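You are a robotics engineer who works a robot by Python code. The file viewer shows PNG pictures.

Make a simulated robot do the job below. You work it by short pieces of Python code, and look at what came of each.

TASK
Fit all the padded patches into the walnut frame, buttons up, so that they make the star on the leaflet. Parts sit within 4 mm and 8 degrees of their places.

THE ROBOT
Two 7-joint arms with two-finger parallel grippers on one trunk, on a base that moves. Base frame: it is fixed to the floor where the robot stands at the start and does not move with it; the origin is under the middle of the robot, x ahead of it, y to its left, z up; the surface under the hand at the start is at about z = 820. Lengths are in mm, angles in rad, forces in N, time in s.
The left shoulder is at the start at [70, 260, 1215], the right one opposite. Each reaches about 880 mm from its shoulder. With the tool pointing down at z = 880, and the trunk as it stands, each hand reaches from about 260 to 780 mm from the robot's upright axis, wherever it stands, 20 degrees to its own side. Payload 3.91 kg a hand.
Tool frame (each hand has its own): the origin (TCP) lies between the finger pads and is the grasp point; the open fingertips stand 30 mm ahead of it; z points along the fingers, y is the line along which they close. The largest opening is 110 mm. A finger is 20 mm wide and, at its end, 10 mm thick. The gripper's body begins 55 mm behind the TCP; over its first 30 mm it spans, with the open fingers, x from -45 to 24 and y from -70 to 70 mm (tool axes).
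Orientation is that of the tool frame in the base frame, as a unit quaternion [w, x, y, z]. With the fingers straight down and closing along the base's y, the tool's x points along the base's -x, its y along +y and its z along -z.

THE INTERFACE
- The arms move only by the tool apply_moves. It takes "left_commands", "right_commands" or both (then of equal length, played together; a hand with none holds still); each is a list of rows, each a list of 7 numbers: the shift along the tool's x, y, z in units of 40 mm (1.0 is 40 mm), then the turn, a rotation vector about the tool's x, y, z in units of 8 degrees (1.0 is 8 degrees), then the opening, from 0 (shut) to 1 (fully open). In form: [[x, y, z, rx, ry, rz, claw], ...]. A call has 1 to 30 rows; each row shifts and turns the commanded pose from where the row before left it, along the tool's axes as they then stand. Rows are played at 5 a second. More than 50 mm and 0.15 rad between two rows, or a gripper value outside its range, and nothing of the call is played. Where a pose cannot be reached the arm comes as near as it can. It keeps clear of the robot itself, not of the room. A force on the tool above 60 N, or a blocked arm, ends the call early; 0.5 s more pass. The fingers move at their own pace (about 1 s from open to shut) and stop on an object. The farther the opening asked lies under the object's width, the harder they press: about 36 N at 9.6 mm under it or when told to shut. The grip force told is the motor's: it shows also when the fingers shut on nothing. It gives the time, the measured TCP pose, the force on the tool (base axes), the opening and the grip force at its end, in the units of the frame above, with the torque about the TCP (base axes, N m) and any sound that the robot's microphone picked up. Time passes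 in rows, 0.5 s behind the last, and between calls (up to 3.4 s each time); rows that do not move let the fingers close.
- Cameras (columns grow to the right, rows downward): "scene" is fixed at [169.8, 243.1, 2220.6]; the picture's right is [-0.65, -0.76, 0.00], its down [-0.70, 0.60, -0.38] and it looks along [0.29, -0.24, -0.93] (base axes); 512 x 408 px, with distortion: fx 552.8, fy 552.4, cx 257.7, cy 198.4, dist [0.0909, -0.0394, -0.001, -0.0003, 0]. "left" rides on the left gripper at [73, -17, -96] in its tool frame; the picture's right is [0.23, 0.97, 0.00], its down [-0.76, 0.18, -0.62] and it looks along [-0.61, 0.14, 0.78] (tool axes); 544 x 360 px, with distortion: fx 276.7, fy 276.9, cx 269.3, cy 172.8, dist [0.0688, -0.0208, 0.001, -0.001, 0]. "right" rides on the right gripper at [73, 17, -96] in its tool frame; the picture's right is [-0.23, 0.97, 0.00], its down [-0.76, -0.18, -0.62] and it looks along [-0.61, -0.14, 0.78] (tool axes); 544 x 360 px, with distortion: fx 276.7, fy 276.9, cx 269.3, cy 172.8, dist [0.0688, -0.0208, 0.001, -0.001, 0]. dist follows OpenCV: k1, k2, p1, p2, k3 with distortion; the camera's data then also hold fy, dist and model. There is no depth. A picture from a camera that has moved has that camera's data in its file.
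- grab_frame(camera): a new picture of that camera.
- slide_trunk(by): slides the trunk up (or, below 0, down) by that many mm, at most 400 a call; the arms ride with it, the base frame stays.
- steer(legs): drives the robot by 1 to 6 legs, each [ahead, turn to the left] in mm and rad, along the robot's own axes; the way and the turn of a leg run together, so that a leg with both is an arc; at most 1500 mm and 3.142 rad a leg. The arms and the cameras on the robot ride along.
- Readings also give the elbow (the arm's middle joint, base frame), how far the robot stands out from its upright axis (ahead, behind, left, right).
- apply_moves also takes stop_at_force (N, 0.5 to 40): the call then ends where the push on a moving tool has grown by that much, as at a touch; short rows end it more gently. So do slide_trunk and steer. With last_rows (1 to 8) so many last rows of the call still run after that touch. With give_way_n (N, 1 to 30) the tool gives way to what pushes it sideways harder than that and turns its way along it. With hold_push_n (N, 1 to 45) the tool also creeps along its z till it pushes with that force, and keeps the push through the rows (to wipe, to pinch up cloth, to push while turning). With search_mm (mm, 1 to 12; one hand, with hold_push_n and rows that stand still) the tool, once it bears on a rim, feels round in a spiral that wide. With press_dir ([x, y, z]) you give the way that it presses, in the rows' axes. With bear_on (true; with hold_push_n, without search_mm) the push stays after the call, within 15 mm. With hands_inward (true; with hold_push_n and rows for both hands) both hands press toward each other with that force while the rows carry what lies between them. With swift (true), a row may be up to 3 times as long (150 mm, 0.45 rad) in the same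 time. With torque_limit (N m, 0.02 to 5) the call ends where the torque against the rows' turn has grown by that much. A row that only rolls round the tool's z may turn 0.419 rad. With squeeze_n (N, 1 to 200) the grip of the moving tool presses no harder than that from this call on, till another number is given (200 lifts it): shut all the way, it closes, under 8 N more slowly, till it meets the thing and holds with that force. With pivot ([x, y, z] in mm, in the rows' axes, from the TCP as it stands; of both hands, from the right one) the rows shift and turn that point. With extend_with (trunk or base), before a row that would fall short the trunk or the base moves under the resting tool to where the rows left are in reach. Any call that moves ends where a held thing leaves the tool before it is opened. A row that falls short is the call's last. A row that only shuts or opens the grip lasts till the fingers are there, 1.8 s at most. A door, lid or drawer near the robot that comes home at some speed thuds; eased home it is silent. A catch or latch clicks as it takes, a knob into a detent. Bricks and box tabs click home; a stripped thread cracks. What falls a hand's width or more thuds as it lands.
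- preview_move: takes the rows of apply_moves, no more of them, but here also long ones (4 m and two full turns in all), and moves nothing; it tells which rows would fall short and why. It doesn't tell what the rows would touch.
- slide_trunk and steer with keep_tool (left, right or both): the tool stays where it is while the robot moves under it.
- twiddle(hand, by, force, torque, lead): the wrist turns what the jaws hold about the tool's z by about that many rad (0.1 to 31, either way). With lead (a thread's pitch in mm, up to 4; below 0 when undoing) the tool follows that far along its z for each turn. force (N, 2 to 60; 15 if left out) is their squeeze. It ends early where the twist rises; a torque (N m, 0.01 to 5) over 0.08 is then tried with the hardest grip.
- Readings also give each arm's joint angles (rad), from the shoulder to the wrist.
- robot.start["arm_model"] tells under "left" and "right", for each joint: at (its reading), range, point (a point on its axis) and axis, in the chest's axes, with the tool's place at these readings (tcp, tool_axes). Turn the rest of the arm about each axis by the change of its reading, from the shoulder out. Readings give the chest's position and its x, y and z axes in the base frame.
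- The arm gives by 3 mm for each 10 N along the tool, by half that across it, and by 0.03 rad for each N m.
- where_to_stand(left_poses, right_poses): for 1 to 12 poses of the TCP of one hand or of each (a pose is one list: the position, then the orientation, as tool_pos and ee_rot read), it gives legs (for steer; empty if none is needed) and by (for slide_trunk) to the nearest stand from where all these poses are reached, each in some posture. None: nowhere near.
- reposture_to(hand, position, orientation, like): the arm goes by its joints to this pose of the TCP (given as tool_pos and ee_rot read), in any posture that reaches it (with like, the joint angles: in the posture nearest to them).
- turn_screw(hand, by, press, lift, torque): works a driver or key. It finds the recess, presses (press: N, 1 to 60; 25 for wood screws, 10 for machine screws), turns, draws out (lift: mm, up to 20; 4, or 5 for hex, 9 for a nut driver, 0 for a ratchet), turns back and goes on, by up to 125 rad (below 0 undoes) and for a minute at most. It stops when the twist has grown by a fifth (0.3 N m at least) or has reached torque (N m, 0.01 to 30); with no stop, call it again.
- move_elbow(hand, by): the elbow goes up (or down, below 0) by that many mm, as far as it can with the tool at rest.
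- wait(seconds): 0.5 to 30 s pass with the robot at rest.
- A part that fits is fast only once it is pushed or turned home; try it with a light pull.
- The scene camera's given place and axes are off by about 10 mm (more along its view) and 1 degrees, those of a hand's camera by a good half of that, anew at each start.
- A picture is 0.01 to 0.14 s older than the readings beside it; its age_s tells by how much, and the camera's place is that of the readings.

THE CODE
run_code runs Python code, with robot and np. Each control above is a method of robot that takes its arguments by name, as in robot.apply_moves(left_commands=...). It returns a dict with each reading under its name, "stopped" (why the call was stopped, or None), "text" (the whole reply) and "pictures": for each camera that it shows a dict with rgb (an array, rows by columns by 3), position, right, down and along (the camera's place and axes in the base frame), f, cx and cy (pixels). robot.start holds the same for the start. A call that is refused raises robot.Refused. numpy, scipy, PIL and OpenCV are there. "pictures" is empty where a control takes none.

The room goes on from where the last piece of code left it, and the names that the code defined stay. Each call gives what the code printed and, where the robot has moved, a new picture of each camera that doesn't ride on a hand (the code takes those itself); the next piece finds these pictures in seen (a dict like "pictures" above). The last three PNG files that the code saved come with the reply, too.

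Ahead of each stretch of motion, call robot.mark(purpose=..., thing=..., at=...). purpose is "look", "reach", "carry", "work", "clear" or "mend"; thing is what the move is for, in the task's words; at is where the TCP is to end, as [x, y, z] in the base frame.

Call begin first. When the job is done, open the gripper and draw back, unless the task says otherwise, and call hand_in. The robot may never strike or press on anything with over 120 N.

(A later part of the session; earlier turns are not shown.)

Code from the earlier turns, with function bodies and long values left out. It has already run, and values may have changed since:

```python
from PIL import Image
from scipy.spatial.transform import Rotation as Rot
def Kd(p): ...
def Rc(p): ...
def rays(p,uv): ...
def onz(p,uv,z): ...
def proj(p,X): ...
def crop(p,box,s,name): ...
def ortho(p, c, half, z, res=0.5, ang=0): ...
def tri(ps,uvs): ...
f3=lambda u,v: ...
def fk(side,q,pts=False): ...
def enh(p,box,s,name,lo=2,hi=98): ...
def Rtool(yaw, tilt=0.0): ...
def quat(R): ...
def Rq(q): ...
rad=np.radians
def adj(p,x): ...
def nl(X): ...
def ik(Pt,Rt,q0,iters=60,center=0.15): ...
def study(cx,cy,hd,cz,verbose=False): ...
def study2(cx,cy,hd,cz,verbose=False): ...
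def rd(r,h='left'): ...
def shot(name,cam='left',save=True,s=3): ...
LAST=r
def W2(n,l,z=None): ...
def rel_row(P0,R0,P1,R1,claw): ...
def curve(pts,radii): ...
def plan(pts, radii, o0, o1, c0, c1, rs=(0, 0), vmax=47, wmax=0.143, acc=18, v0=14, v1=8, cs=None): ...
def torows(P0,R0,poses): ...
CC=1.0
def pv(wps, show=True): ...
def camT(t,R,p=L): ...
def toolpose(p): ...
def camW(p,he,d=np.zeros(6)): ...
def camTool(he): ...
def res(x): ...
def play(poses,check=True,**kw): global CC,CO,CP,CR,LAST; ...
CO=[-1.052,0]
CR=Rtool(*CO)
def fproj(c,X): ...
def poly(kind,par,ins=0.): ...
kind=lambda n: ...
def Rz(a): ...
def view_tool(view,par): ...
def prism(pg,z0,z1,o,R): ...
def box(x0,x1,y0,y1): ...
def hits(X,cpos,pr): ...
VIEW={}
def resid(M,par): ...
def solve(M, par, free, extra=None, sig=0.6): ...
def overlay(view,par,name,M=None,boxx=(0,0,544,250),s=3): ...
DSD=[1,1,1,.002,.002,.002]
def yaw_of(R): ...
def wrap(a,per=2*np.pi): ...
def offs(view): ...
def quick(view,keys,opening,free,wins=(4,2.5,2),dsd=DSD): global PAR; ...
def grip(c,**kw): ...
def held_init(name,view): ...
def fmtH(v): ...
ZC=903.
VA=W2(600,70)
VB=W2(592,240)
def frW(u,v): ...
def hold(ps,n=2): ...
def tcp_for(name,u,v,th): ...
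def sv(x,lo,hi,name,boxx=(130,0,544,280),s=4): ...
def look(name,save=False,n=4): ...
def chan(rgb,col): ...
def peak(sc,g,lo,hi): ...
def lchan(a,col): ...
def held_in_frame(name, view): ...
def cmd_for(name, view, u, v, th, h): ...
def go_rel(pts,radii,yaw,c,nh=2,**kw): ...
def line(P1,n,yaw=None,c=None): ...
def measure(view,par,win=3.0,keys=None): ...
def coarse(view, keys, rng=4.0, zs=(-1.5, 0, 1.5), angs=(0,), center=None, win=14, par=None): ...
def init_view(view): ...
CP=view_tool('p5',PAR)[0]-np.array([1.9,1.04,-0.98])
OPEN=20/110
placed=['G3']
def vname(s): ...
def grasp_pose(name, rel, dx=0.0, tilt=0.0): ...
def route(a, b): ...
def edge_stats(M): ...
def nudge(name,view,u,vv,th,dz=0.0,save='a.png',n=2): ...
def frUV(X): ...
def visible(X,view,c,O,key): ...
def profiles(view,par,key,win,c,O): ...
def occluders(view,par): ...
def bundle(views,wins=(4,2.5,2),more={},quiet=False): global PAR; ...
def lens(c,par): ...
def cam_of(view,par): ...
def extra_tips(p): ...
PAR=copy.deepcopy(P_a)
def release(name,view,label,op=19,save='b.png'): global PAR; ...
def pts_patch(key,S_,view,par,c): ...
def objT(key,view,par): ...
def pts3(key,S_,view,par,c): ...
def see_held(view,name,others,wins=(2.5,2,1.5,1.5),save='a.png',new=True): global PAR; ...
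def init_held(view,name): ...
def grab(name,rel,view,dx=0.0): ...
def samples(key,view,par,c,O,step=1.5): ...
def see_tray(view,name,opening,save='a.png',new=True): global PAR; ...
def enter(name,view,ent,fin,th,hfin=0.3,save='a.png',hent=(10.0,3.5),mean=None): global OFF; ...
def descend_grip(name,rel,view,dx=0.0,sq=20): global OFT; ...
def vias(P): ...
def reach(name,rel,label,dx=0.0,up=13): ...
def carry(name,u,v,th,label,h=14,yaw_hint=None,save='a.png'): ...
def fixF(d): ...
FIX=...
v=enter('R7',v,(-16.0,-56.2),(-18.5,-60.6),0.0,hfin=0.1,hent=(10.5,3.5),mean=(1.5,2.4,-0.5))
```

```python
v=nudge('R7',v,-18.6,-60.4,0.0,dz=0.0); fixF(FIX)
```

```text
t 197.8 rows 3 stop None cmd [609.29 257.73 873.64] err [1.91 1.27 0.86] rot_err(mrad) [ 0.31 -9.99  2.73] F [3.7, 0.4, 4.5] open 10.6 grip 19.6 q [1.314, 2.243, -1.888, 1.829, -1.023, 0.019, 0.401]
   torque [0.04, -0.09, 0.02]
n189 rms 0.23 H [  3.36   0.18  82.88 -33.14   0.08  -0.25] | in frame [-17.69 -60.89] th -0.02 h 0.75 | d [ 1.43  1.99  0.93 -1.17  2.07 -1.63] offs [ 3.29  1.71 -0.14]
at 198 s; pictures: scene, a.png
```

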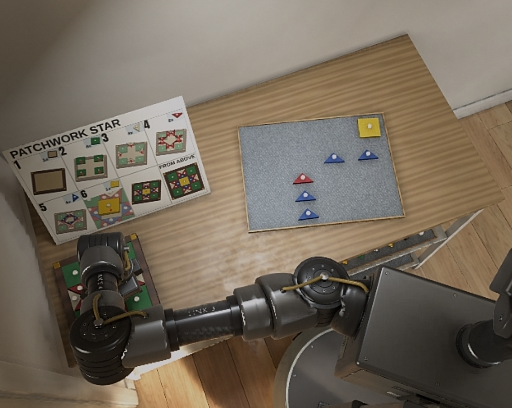

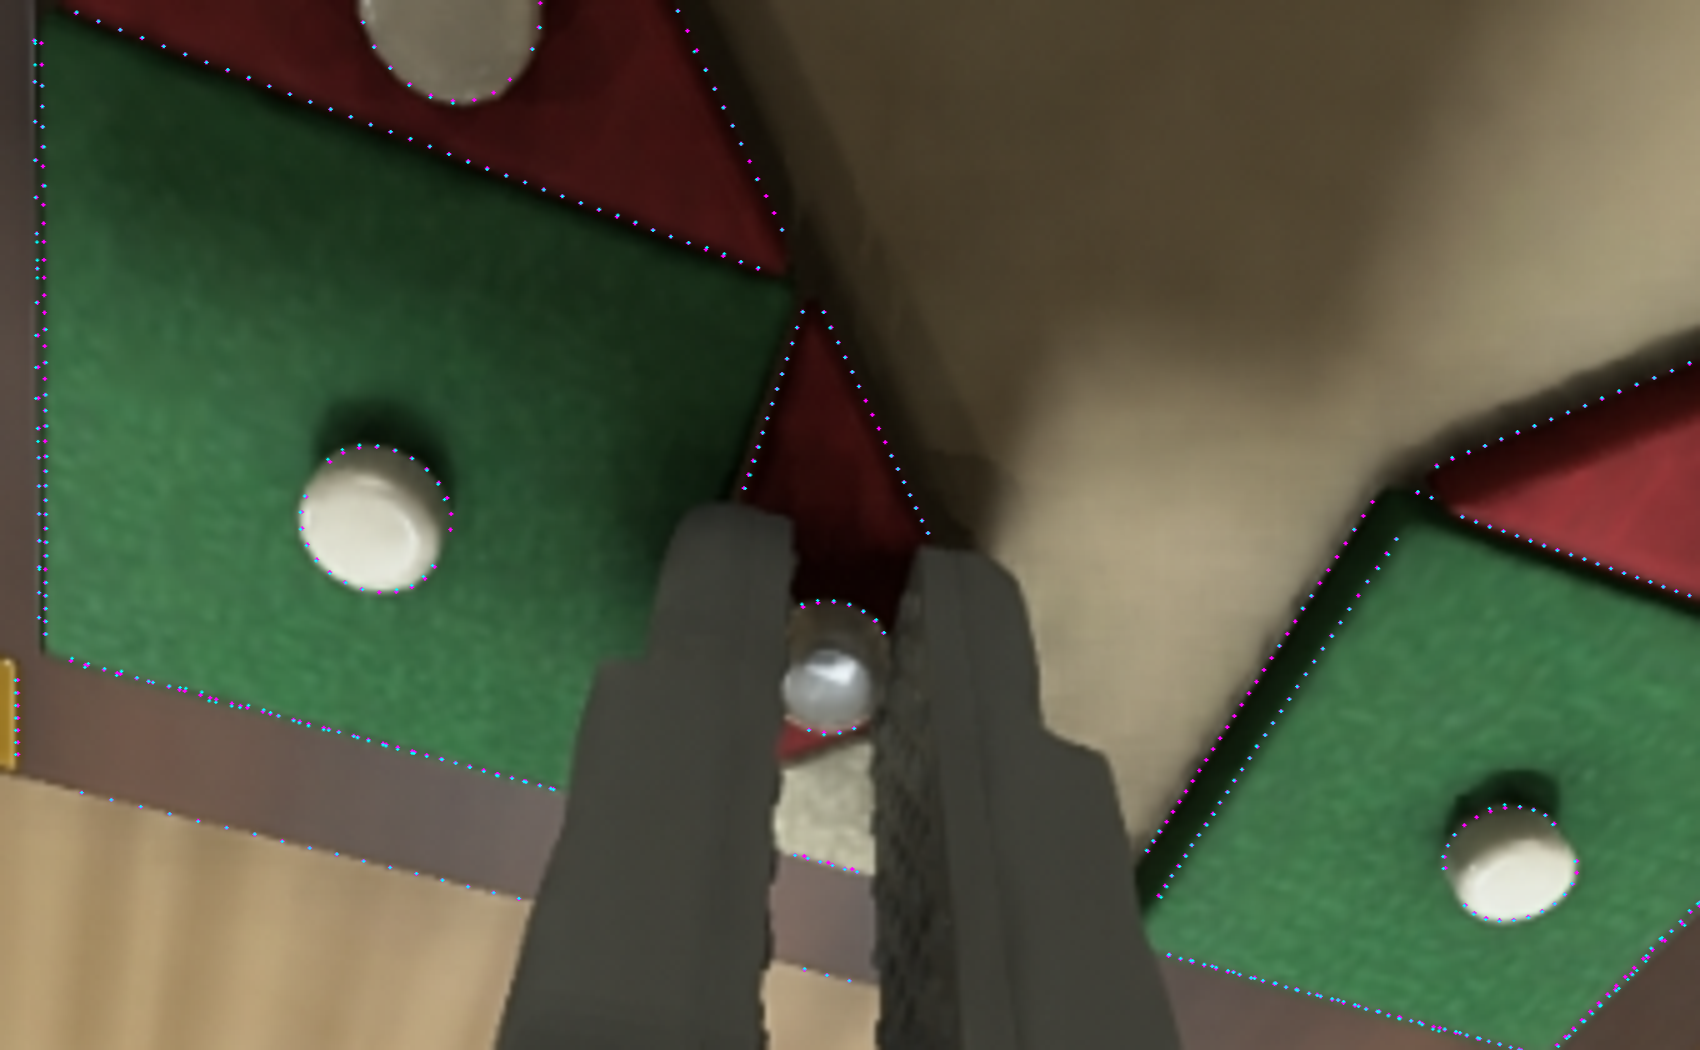

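```python
OFF=offs(v)[0]
def release(name,view,label,op=19,save='b.png',up=None):
    global PAR
    uv,th,h,_=held_in_frame(name,view); PAR['F:'+name]=np.r_[uv,th]
    robot.mark(purpose='clear',thing=label,at=[float(CP[0]),float(CP[1]),ZC])
    if up is None: up=0.9 if LAST['left_contact_force'][2]>2.0 else 0
    r=grip(op/110) if not up else play([(CP+[0,0,up],list(CO),op/110)],check=False)
    if r['left_opening']<op-2: r=grip(op/110)
    placed.append(name); v=vname('r'); look(v); keys=['fr','cap']+['F:'+k for k in placed]
    VIEW[v]=dict(keys=keys,open=op); init_view(v); P0={k:PAR[k].copy() for k in keys}
    for win in (3,2.5,2):
        M=measure(v,PAR,win); fr_={'d:'+v:(0,DSD)}
        for m in M:
            if m[1][0]=='F': fr_[m[1]]=(P0[m[1]],[1.5,1.5,.04] if m[1]=='F:'+name else [.25,.25,.006])
        PAR,SD,rms=solve(M,PAR,fr_)
    P_,R_=view_tool(v,PAR)
    print(v,'rms %.2f'%rms,'top in hand z %.2f'%(PAR['ff'][0]+PAR['t'][0]-P_[2]),{k[2:]:(PAR[k]*[1,1,57.3]).round(2).tolist() for k in fr_ if k[0]=='F'})
    if save: overlay(v,PAR,save,M,(0,0,544,280),3)
    x=PAR['F:'+name]; FIX[name]=(x[0],x[1],np.degrees(x[2])); fixF(FIX)
    return v
v=release('R7',v,'red patch')
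OFT=np.array([3.8,0.6,-0.4])
P1,yaw=grasp_pose('R1',0.0,2.0); print(P1,np.degrees(yaw))
Pc=P1-OFT
pts=[CP,np.r_[CP[:2],ZC-3],np.r_[VB,ZC-3],np.r_[VA,ZC-3],np.r_[Pc[:2],ZC-3],Pc+[0,0,13]]
ps=plan(pts,[12,120,120,20],CO,[yaw,0],CC,OPEN,rs=(18,10),v0=8)+[(Pc,[yaw,0],OPEN)]+[(Pc,[yaw+0.05,0],OPEN)]
print(len(ps),robot.preview_move(left_commands=torows(CP,CR,ps))['text'])
print(robot.start['arm_model']['left'])
```

```text
t 198.8 rows 1 stop None cmd [609.29 257.73 874.54] err [-0.19  2.17 -0.54] rot_err(mrad) [-3.43 -5.31  9.9 ] F [0.1, -0.3, -0.7] open 18.4 grip 0.1 q [1.316, 2.246, -1.89, 1.827, -1.025, 0.03, 0.403]
r190 rms 0.22 top in hand z -33.78 {'G3': [-60.2, -60.32, 0.01], 'G2': [59.68, -60.52, 0.19], 'C0': [78.17, 0.03, 180.34], 'C3': [0.08, -78.12, 89.84], 'R3': [59.93, 19.16, -89.94], 'R2': [61.19, -17.68, 90.09], 'R4': [-60.6, -18.32, 90.24], 'R7': [-17.51, -61.06, -0.29]}
[ 536.57 -262.31  867.53] -36.16217593175991
17 every row is in reach
{'at': [2.11534, 0.25028, -1.87675, 1.49121, -1.45997, 0.53634, 2.75971], 'range': [[-1.15192, 2.96706], [-0.40143, 2.56563], [-2.56563, 2.56563], [0.03491, 2.51327], [-1.46608, 1.46608], [-2.00713, 2.00713], [-3.00197, 3.00197]], 'point': [[69.8, 187.9, 0.1], [69.8, 260.3, 0.1], [163.9, 288.4, 57.0], [394.4, 325.4, 185.8], [517.3, 126.2, 179.7], [554.1, 140.9, 113.0], [554.1, 140.9, 58.0]], 'axis': [[0.0, -1.0, 0.0001], [-0.5182, 0.0001, 0.8553], [-0.8286, -0.2477, -0.502], [0.4303, 0.2918, -0.8542], [-0.7975, -0.3205, -0.5112], [-0.3727, 0.928, -0.0003], [-0.0003, 0.0002, 1.0]], 'slides': [False, False, False, False, False, False, False], 'tcp': [554.1, 140.9, -77.0], 'tool_axes': [[-1.0, 0.0001, -0.0003], [0.0001, 1.0, -0.0002], [0.0003, -0.0002, -1.0]]}
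at 199 s; pictures: scene, b.png
```

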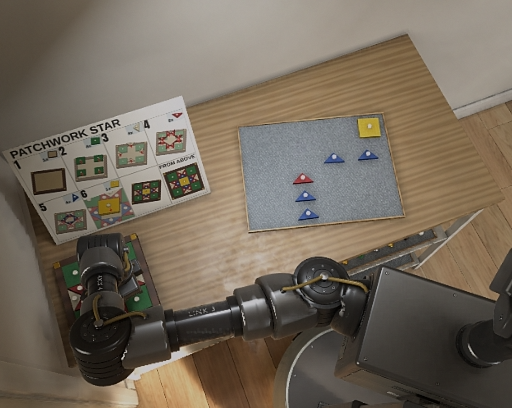

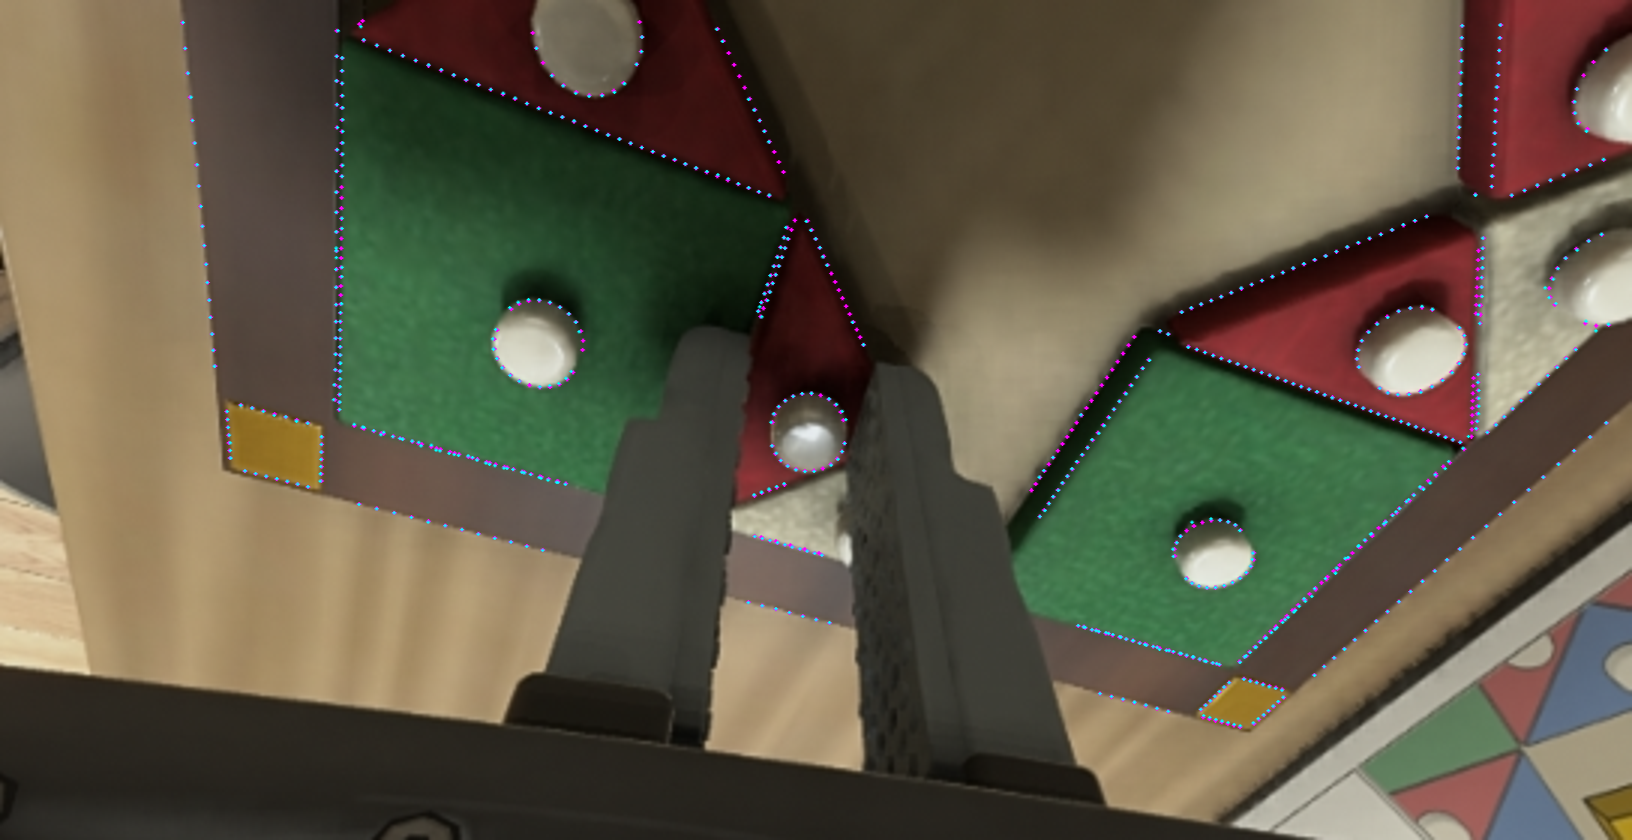

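```python
v=reach('R1',rad(-3),'red patch',dx=2.0)
```

```text
t 202.5 rows 16 stop None cmd [ 532.84 -262.83  880.93] err [ 3.36  1.23 -0.83] rot_err(mrad) [ 3.77 -1.34  4.59] F [-0.1, -0.7, -0.6] open 19.6 grip 0.1 q [1.637, 0.944, -1.946, 1.993, -1.262, -0.096, 2.972]
h191 rms 0.24 n 108 top in hand [  3.14   0.23 -45.53] rel -2.6 offs [ 2.78  1.04 -1.26] moved [ 0.06  0.07 -0.11] loose set()
at 203 s; pictures: scene, a.png
```

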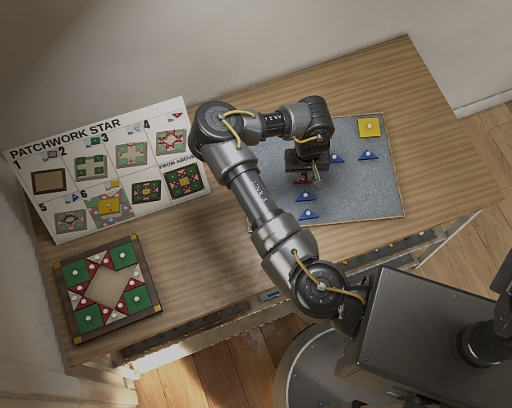

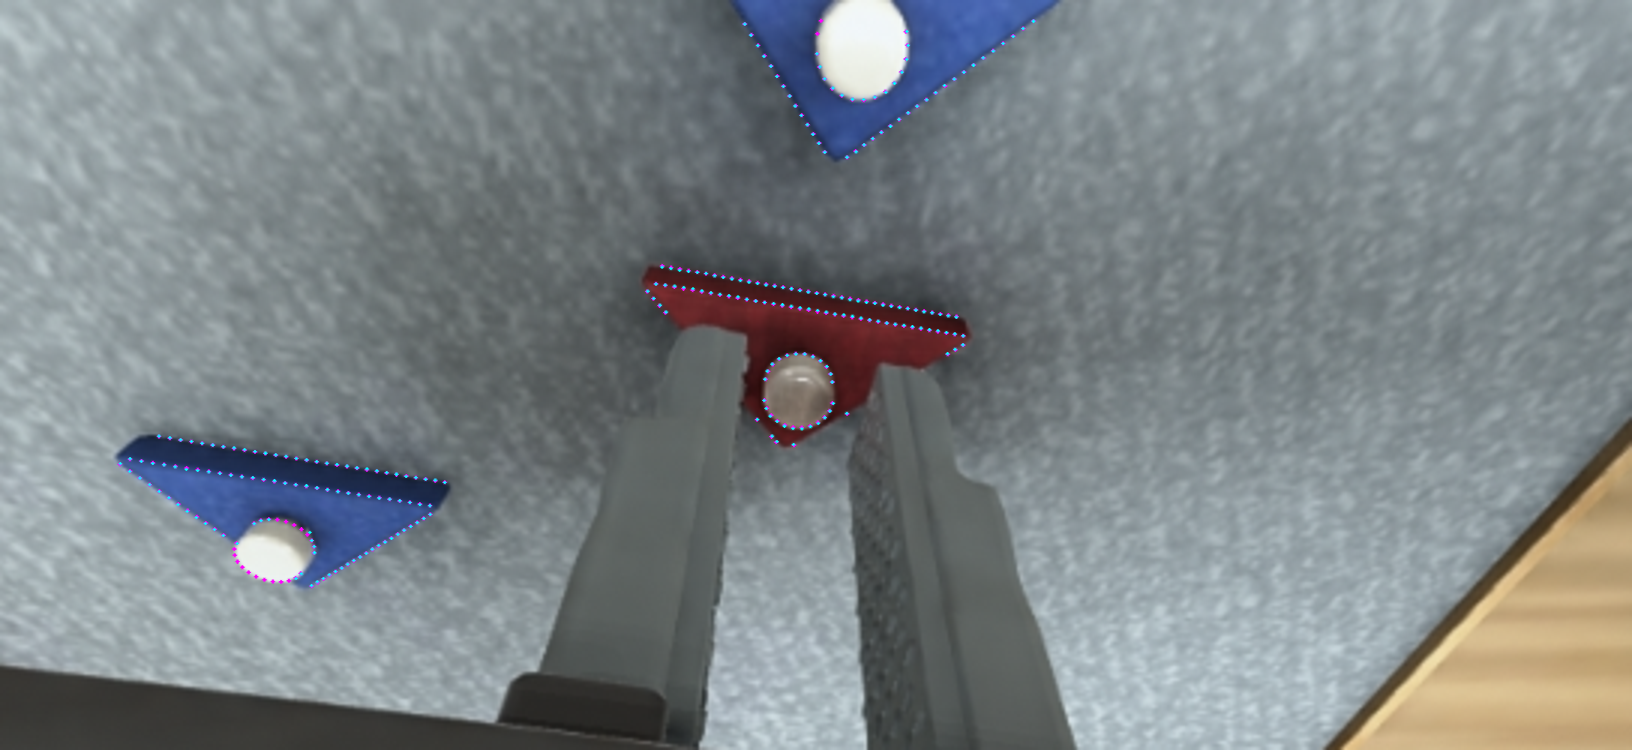

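```python
ZTIP=33.9
grab('R1',rad(-3),v,dx=2.0)
OFF=np.array([1.8,1.8,-0.6])
v=carry('R1',15.3,-56.1,np.pi,'red patch',h=15,yaw_hint=rad(-200)); fixF(FIX)
```

```text
t 203.3 rows 2 stop None cmd [ 533.91 -263.19  868.96] err [ 3.19  0.39 -0.76] rot_err(mrad) [4.44 0.53 1.14] F [-0.5, -0.7, -1.5] open 19.6 grip 0.0 q [1.609, 0.939, -1.951, 1.972, -1.241, -0.112, 2.944]
g192 rms 0.21 n 95 top in hand [  1.14   0.09 -33.5 ] rel -3.2 offs [ 3.39  0.34 -1.33] moved [ 0.   -0.01  0.13] loose set()
t 204.3 rows 1 stop None cmd [ 533.91 -263.19  868.96] err [ 3.69  0.89 -0.76] rot_err(mrad) [4.44 0.53 1.14] F [1.1, 0.3, 0.6] open 10.6 grip 19.2 q [1.609, 0.942, -1.95, 1.97, -1.241, -0.112, 2.943]
c193 rms 0.19 H [  1.51   0.13   3.03 -33.52  -0.07  -1.02]
t 209.6 rows 25 stop None cmd [644.62 247.35 888.73] err [-0.62  1.35  1.07] rot_err(mrad) [ 1.17 -4.32  9.87] F [-0.7, 0.9, -0.3] open 10.6 grip 18.8 q [1.182, 2.159, -1.792, 1.751, -0.993, 0.112, -1.304]
p194 rms 0.19 H [  1.59   0.13   3.09 -33.58  -0.11  -0.77] | in frame [ 16.82 -56.52] th -179.41 h 14.60 | d [ 2.32 -1.38  0.31  2.01  0.44 -0.74] offs [ 3.06  0.82 -0.94]
   shifted to {'G1': [-61.13, 60.82, 0.11]}
at 210 s; pictures: scene, b.png, a.png
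```

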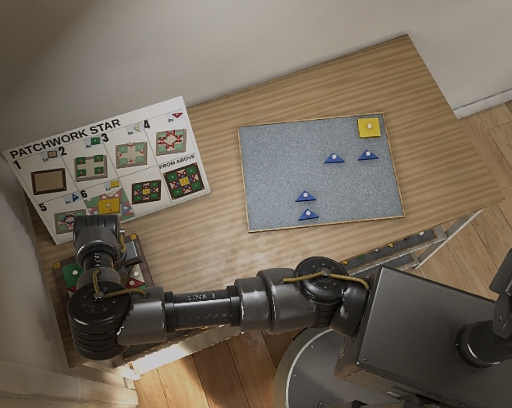

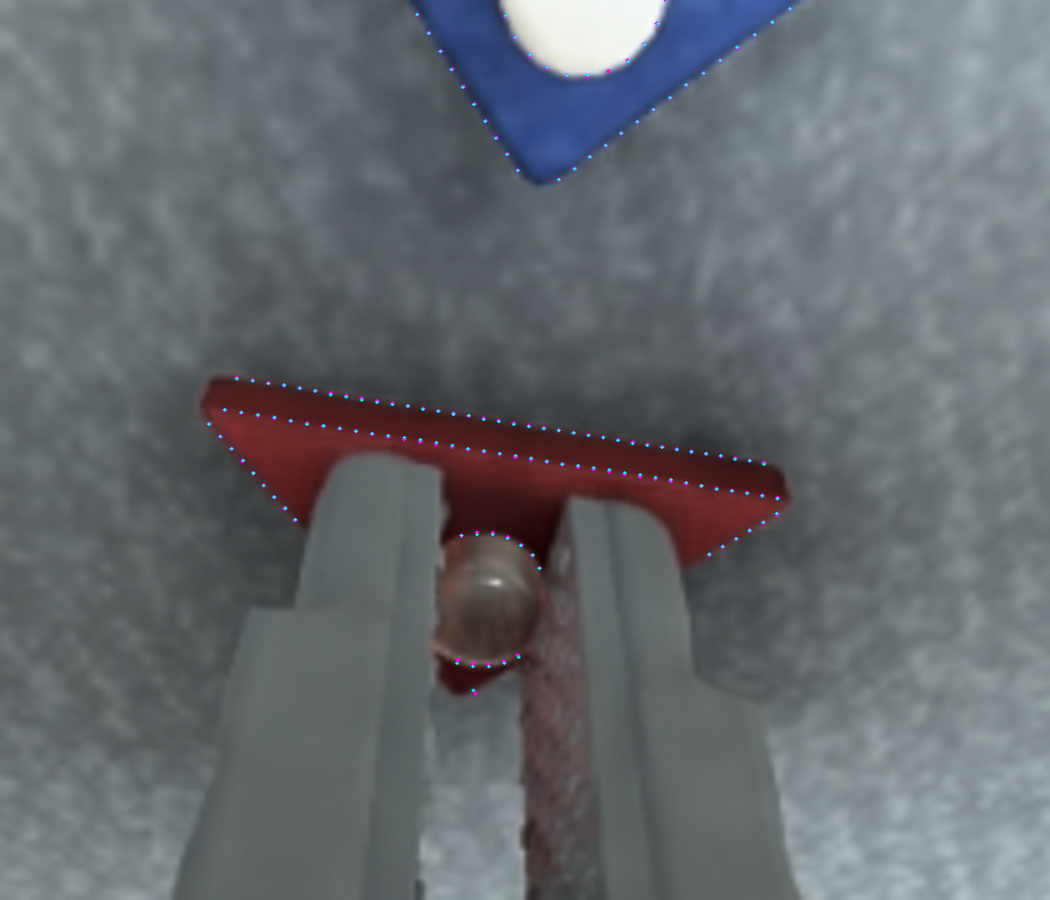

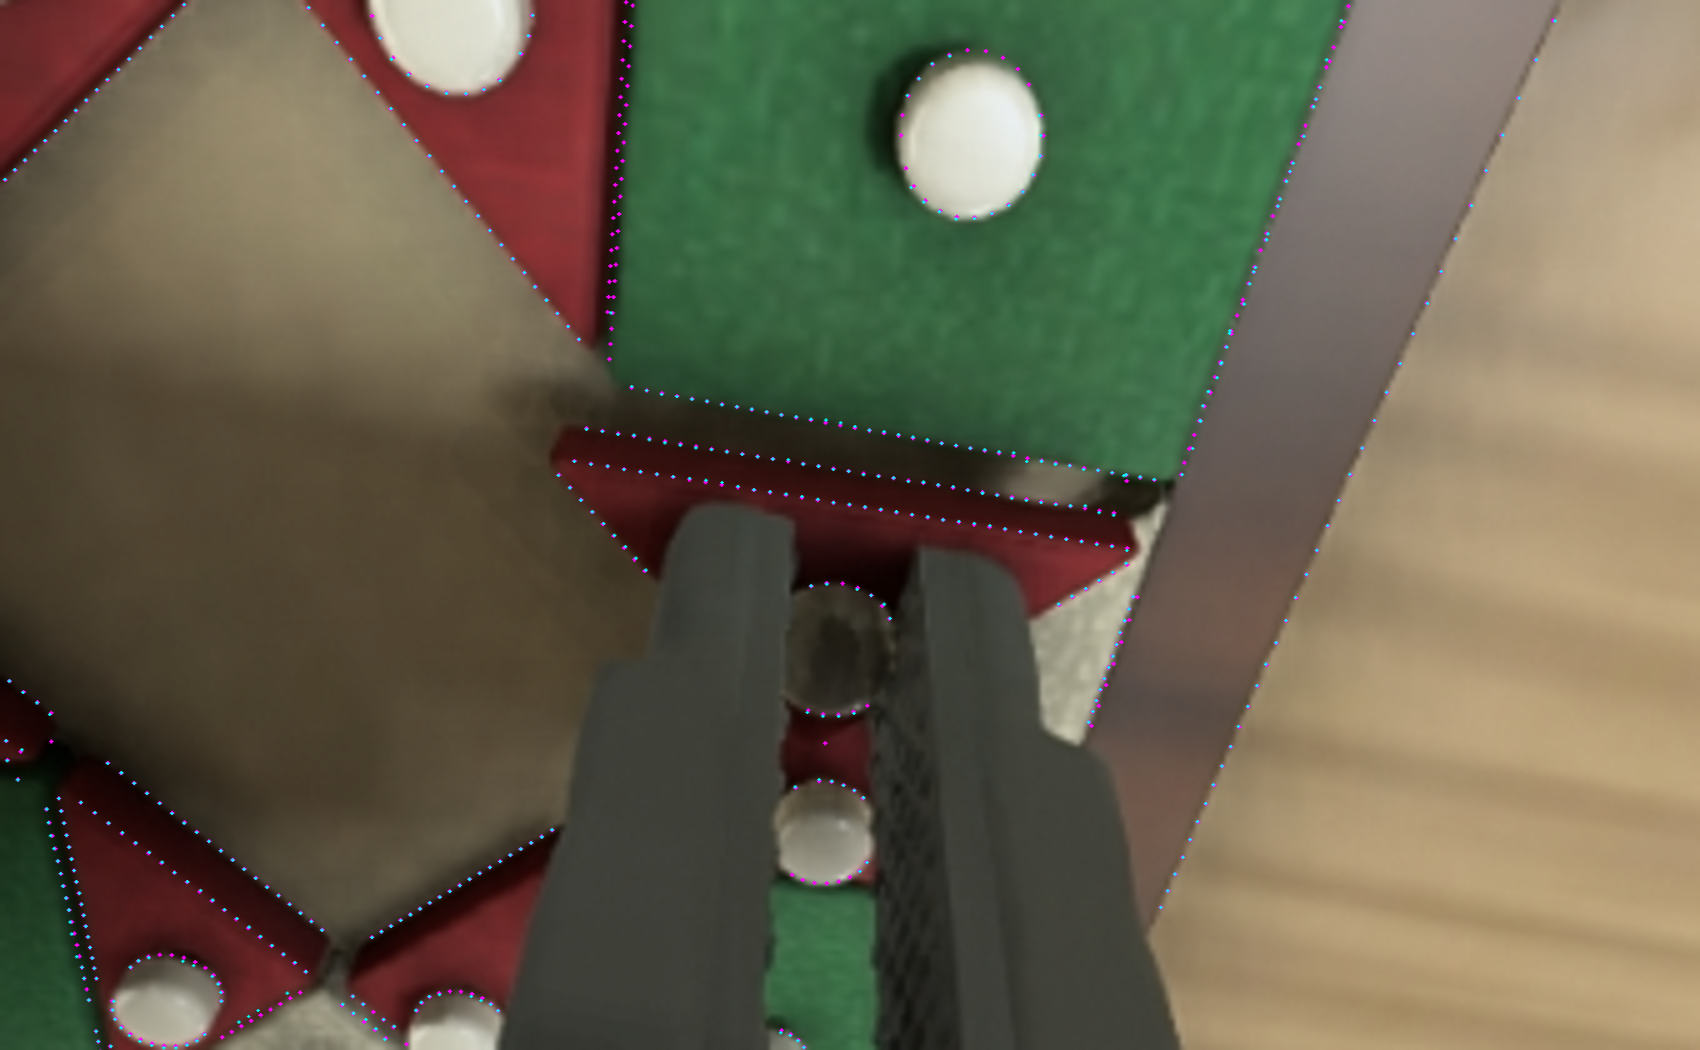

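```python
v=enter('R1',v,(15.1,-55.9),(18.5,-60.5),np.pi,hfin=0.5,hent=(10.5,3.5),mean=(2.8,1.1,-0.4))
```

```text
t 210.9 rows 6 stop None cmd [644.98 242.93 874.36] err [ 1.02  3.47 -0.36] rot_err(mrad) [ 3.11 -4.73  9.9 ] F [-0.7, 0.5, 1.4] open 10.6 grip 19.1 q [1.197, 2.135, -1.843, 1.744, -0.958, 0.094, -1.302]
   torque [-0.02, 0.01, -0.03]
e195 rms 0.24 H [  1.92   0.15   3.   -33.74  -0.16   0.24] | in frame [ 17.64 -60.17] th 179.95 h -0.24 | d [ 2.02 -0.1  -1.07 -0.61  0.93 -0.35] offs [ 2.65  1.39 -1.24]
   shifted to {'G2': [59.77, -60.68, 0.01], 'G1': [-61.37, 60.68, -0.03], 'G0': [60.69, 61.32, -0.14], 'R6': [-17.08, 59.86, 0.26], 'R3': [59.83, 18.61, -90.0]}
at 211 s; pictures: scene, a.png
```

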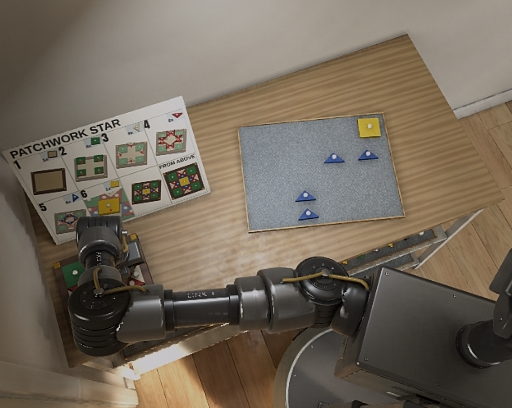

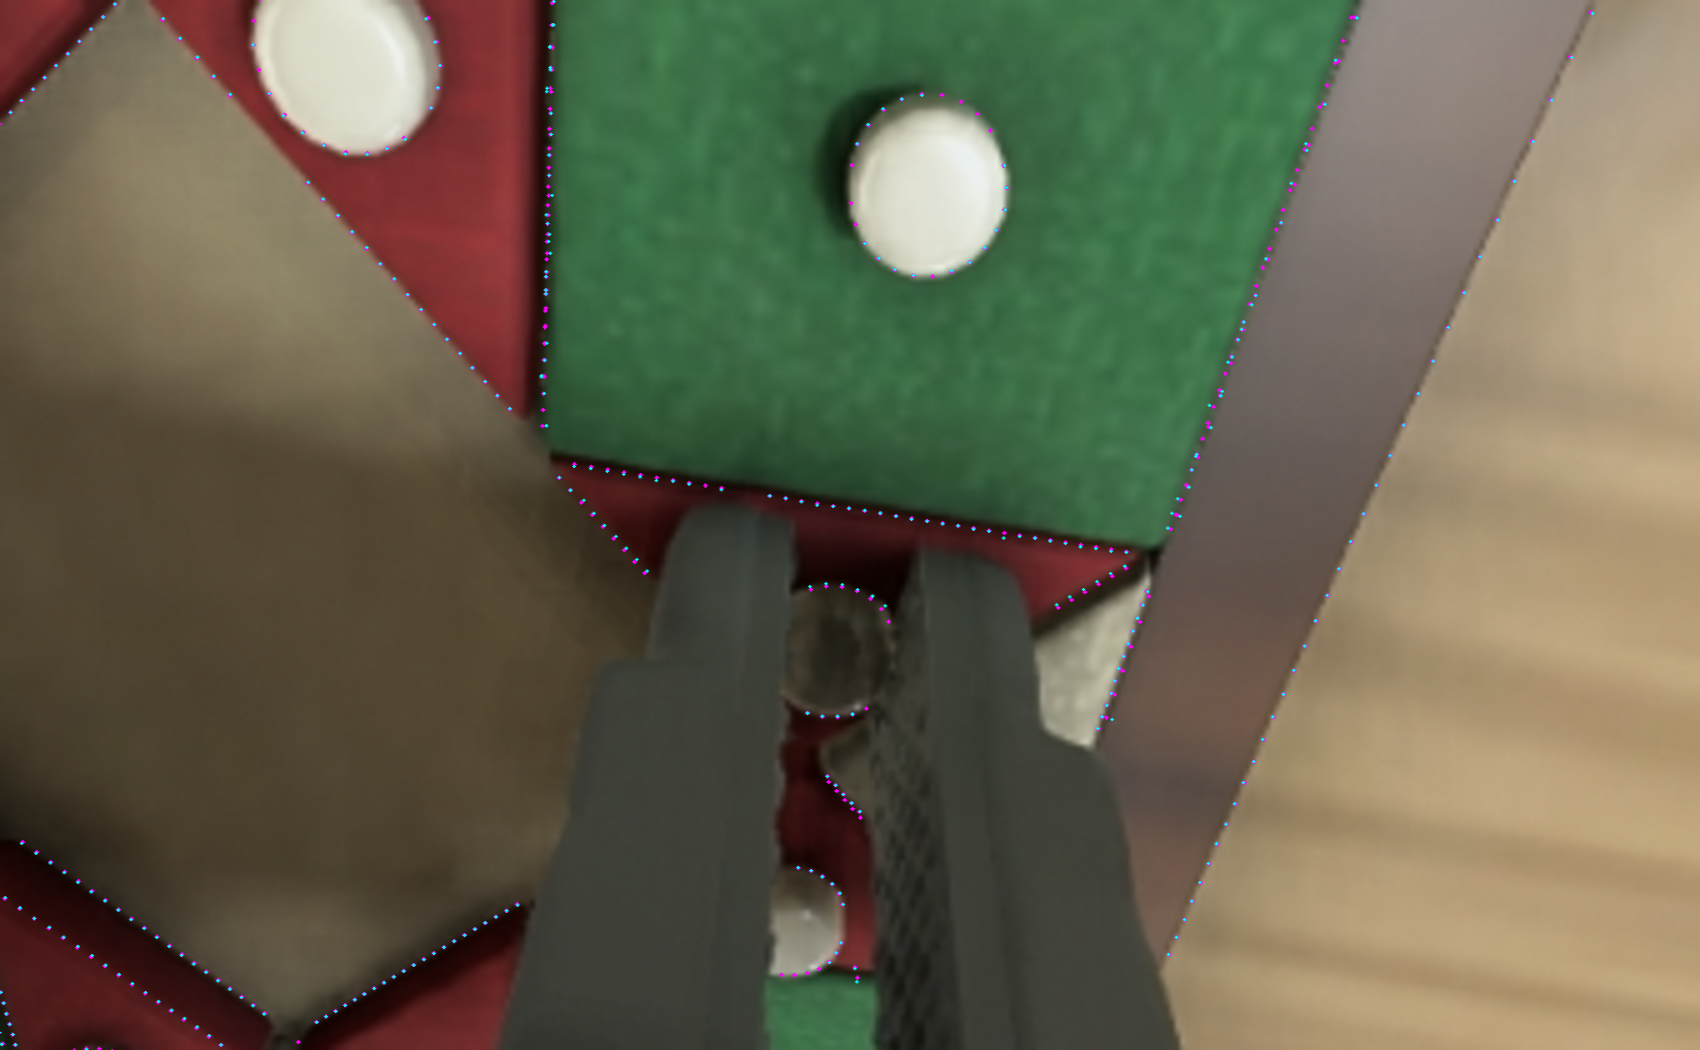

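```python
OFF=offs(v)[0]; FIX['G2']=(59.7,-60.65,0.0); fixF(FIX)
v=release('R1',v,'red patch')
OFT=np.array([4.5,0.2,-0.7])
v=reach('B1',rad(-180),'blue patch',dx=-2.0)
```

```text
t 211.4 rows 1 stop None cmd [644.98 242.93 874.36] err [ 1.32  3.27 -0.46] rot_err(mrad) [ 1.55 -2.36  5.97] F [0.7, -0.2, 0.4] open 19.4 grip 0.1 q [1.196, 2.135, -1.843, 1.744, -0.956, 0.094, -1.307]
r196 rms 0.26 top in hand z -33.40 {'G3': [-60.61, -60.18, -0.06], 'G2': [60.3, -60.6, -0.15], 'G1': [-61.08, 60.74, -0.05], 'G0': [60.62, 61.19, -0.12], 'C3': [0.06, -78.05, 89.91], 'R0': [18.37, 60.55, 179.58], 'R6': [-17.17, 59.89, 0.26], 'R3': [59.81, 18.73, -89.94], 'R2': [61.0, -17.95, 90.08], 'R5': [-60.32, 17.97, -90.24], 'R4': [-60.72, -18.57, 90.29], 'R7': [-17.67, -61.03, -0.31], 'R1': [18.17, -60.09, 179.73]}
t 215.9 rows 20 stop None cmd [ 464.75 -445.18  881.73] err [3.65 0.78 0.17] rot_err(mrad) [-1.9   0.63 10.95] F [0.1, -0.1, 1.2] open 19.4 grip 0.0 q [1.642, 0.424, -1.977, 1.499, -1.197, 0.093, -0.07]
h197 rms 0.12 n 77 top in hand [ -1.89  -0.14 -46.29] rel -179.3 offs [ 4.45  0.24 -1.31] moved [-0.09  0.18 -0.1 ] loose set()
at 216 s; pictures: scene, b.png, a.png
```

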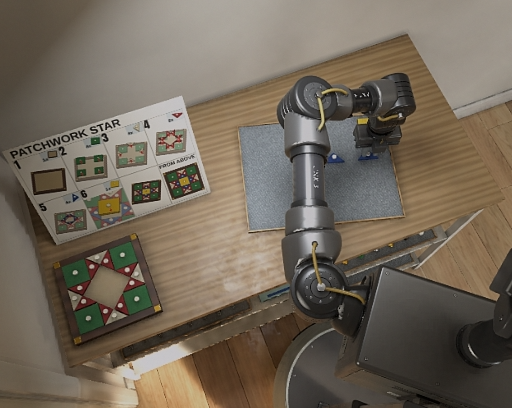

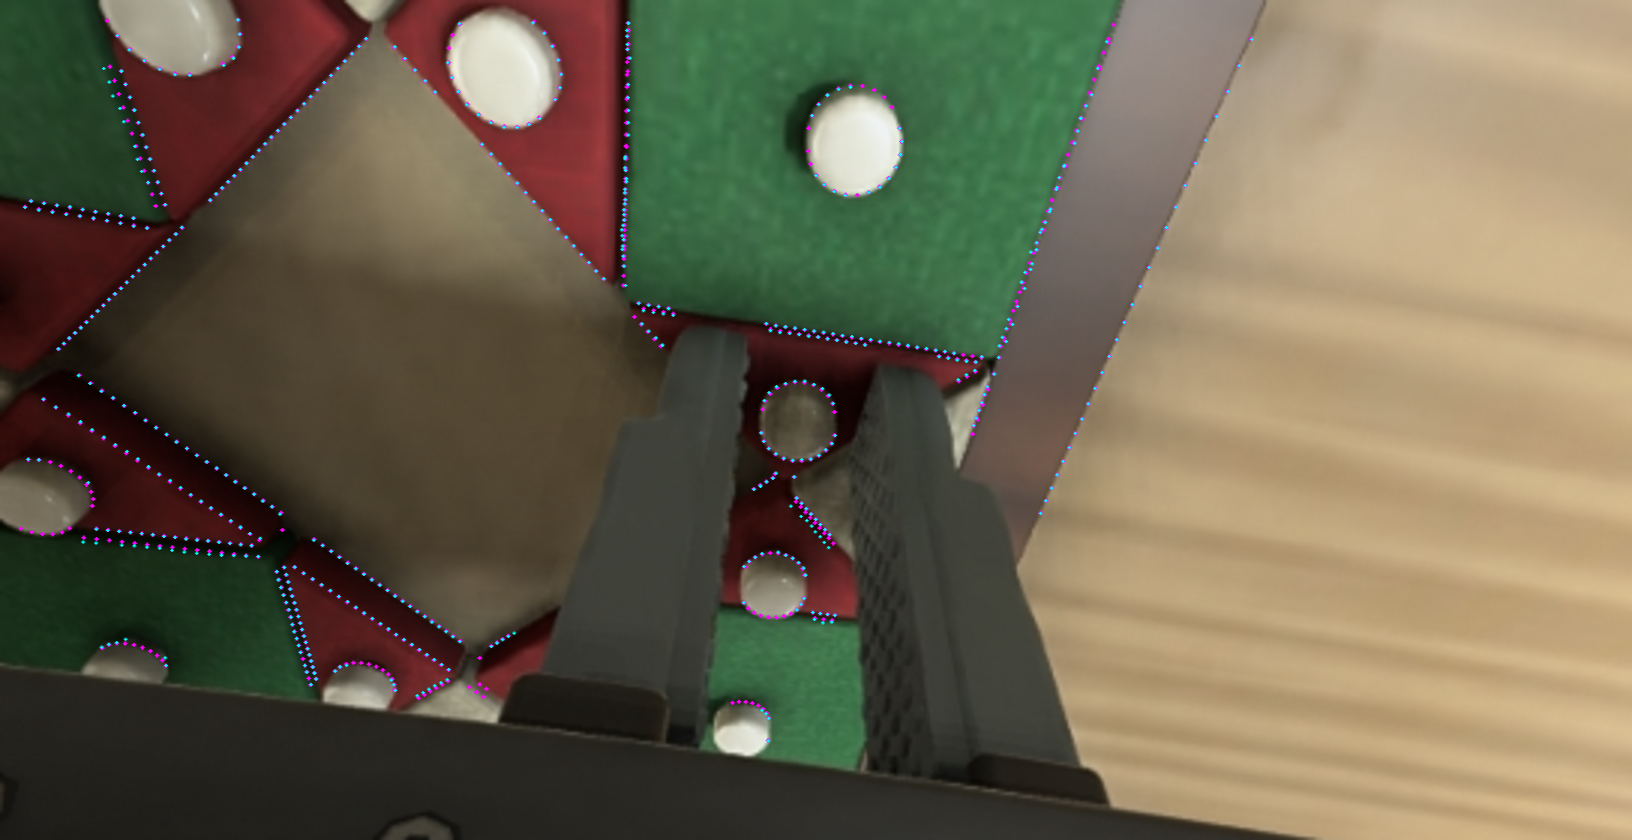

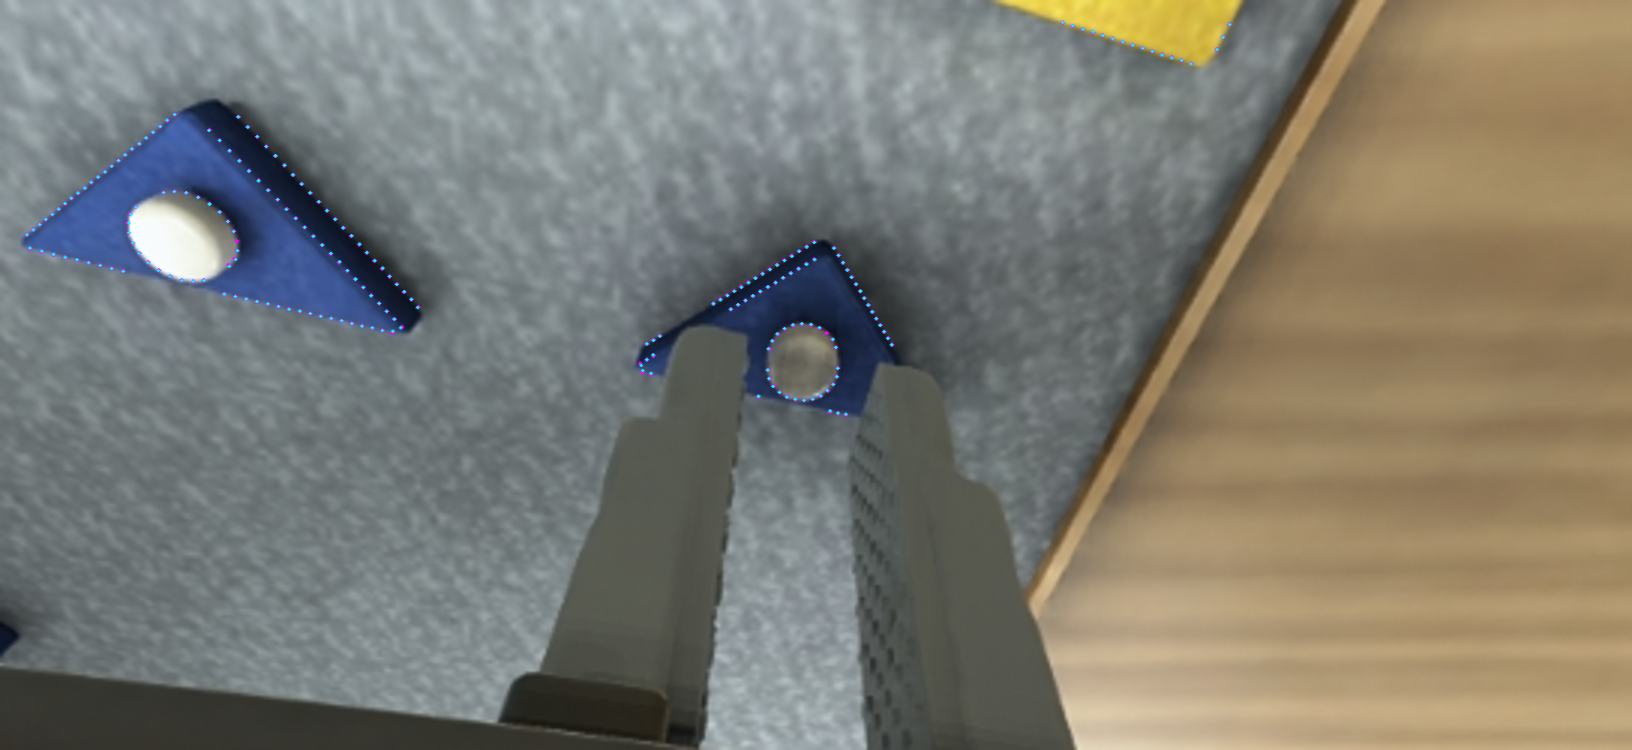

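```python
FIX['G2']=(60.25,-60.6,-0.1); fixF(FIX)
grab('B1',rad(-180),v,dx=-2.0)
OFF=np.array([2.3,1.2,-1.0])
v=carry('B1',39.0,0.0,0.0,'blue patch',h=15,yaw_hint=rad(-200)); fixF(FIX)
```

```text
t 216.8 rows 2 stop None cmd [ 464.71 -445.03  868.98] err [ 2.79  1.13 -0.88] rot_err(mrad) [0.64 1.89 6.22] F [-0.3, -0.1, -0.2] open 19.4 grip 0.0 q [1.621, 0.421, -1.986, 1.487, -1.18, 0.079, -0.096]
g198 rms 0.15 n 50 top in hand [ -1.98   0.36 -33.74] rel 179.6 offs [ 4.74  0.71 -1.11] moved [0.   0.16 0.15] loose set()
t 217.9 rows 1 stop None cmd [ 464.71 -445.03  868.98] err [2.79 1.93 0.02] rot_err(mrad) [0.64 1.89 6.22] F [-0.6, 0.0, -0.2] open 10.2 grip 18.6 q [1.621, 0.421, -1.984, 1.489, -1.18, 0.079, -0.094]
c199 rms 0.13 H [  -1.69    0.15 -179.65  -33.86    0.32   -0.48]
t 219.9 rows 22 stop stopped in row 8 (left hand): the held thing left the tool; the commanded pose is now the measured one cmd [682.35 293.97 889.47] err [-133.25 -536.17   14.93] rot_err(mrad) [  -0.7    -3.95 -207.83] F [0.4, 0.0, 0.0] open 0.0 grip 11.7 q [1.726, 1.023, -1.993, 2.047, -1.274, -0.066, -0.077]
Traceback (most recent call last):
  File "code107", line 4, in <module>
    v=carry('B1',39.0,0.0,0.0,'blue patch',h=15,yaw_hint=rad(-200)); fixF(FIX)
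  File "code95", line 17, in carry
    assert r['left_opening']>8 and not r['stopped']
           ^^^^^^^^^^^^^^^^^^^^^^^^^^^^^^^^^^^^^^^^
AssertionError
at 220 s; pictures: scene, b.png
```

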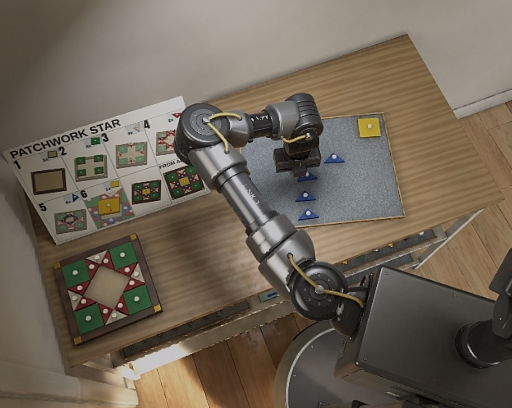

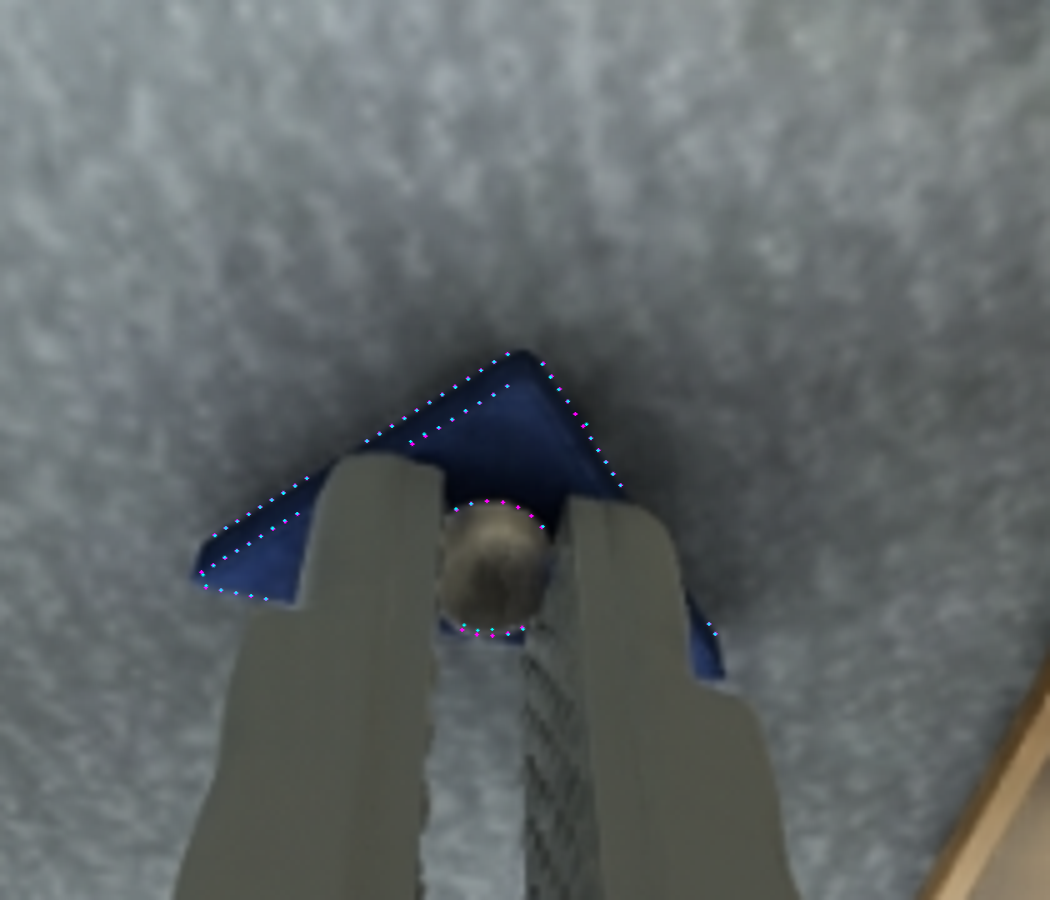

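```python
print(LAST['text'])
r=LAST; CP=np.array(r['left_tool_pos'],float); CR=Rq(r['left_ee_rot']); y=yaw_of(CR); CO=[rad(-210)+wrap(y-rad(-210)),0]; CC=0
print(CP,np.degrees(CO),Rot.from_matrix(CR@Rtool(*CO).T).as_rotvec())
p=look('m1'); Image.fromarray(p['rgb']).resize((1632,1080),Image.BICUBIC).save('a.png')
s=np.mean([robot.grab_frame(camera='scene')['pictures']['scene']['rgb'].astype(float) for i in range(6)],0)
Image.fromarray(s.astype(np.uint8)).crop((230,100,420,240)).resize((1520,1120),Image.BICUBIC).save('b.png')
```

```text
time_s: 219.9
left_tool_pos: [549.1, -242.2, 904.4]
left_ee_rot: [0.0, 0.961, -0.275, 0.002]
left_contact_force: [0.4, 0.0, 0.0]
left_torque: [0.0, -0.01, -0.02]
left_opening: 0.0
left_gripper_force: 11.7
left_joint angles: [1.726, 1.023, -1.993, 2.047, -1.274, -0.066, -0.077]
left_elbow: [631.1, -27.9, 1239.4]
right_tool_pos: [-137.3, -684.3, 1165.4]
right_ee_rot: [-0.001, 0.503, 0.864, 0.003]
right_contact_force: [-0.1, -1.2, -0.7]
right_torque: [0.06, 0.0, -0.01]
right_opening: 110.0
right_gripper_force: 0.1
right_joint angles: [-0.454, 2.491, 0.407, 1.829, -1.077, 0.7, 2.421]
right_elbow: [-306.7, -496.9, 1485.1]
left joints allow a turn about the tool's z of: [2.967, -2.967]
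trunk travel left (down, up): [-728.0, 212.0]
robot x, y, heading: [-4.8, -58.6, -1.05]
stands out: [533.0, 284.0, 642.0, 566.0]
chest position: [-6.0, -63.4, 1218.1]
chest axes: [[0.4951, -0.8688, -0.0036], [0.8688, 0.4951, 0.003], [-0.0008, -0.0046, 1.0]]
stopped in row 8 (left hand): the held thing left the tool; the commanded pose is now the measured one
[ 549.1 -242.2  904.4] [-211.94    0.  ] [-0. -0.  0.]
at 220 s; pictures: a.png, b.png
```

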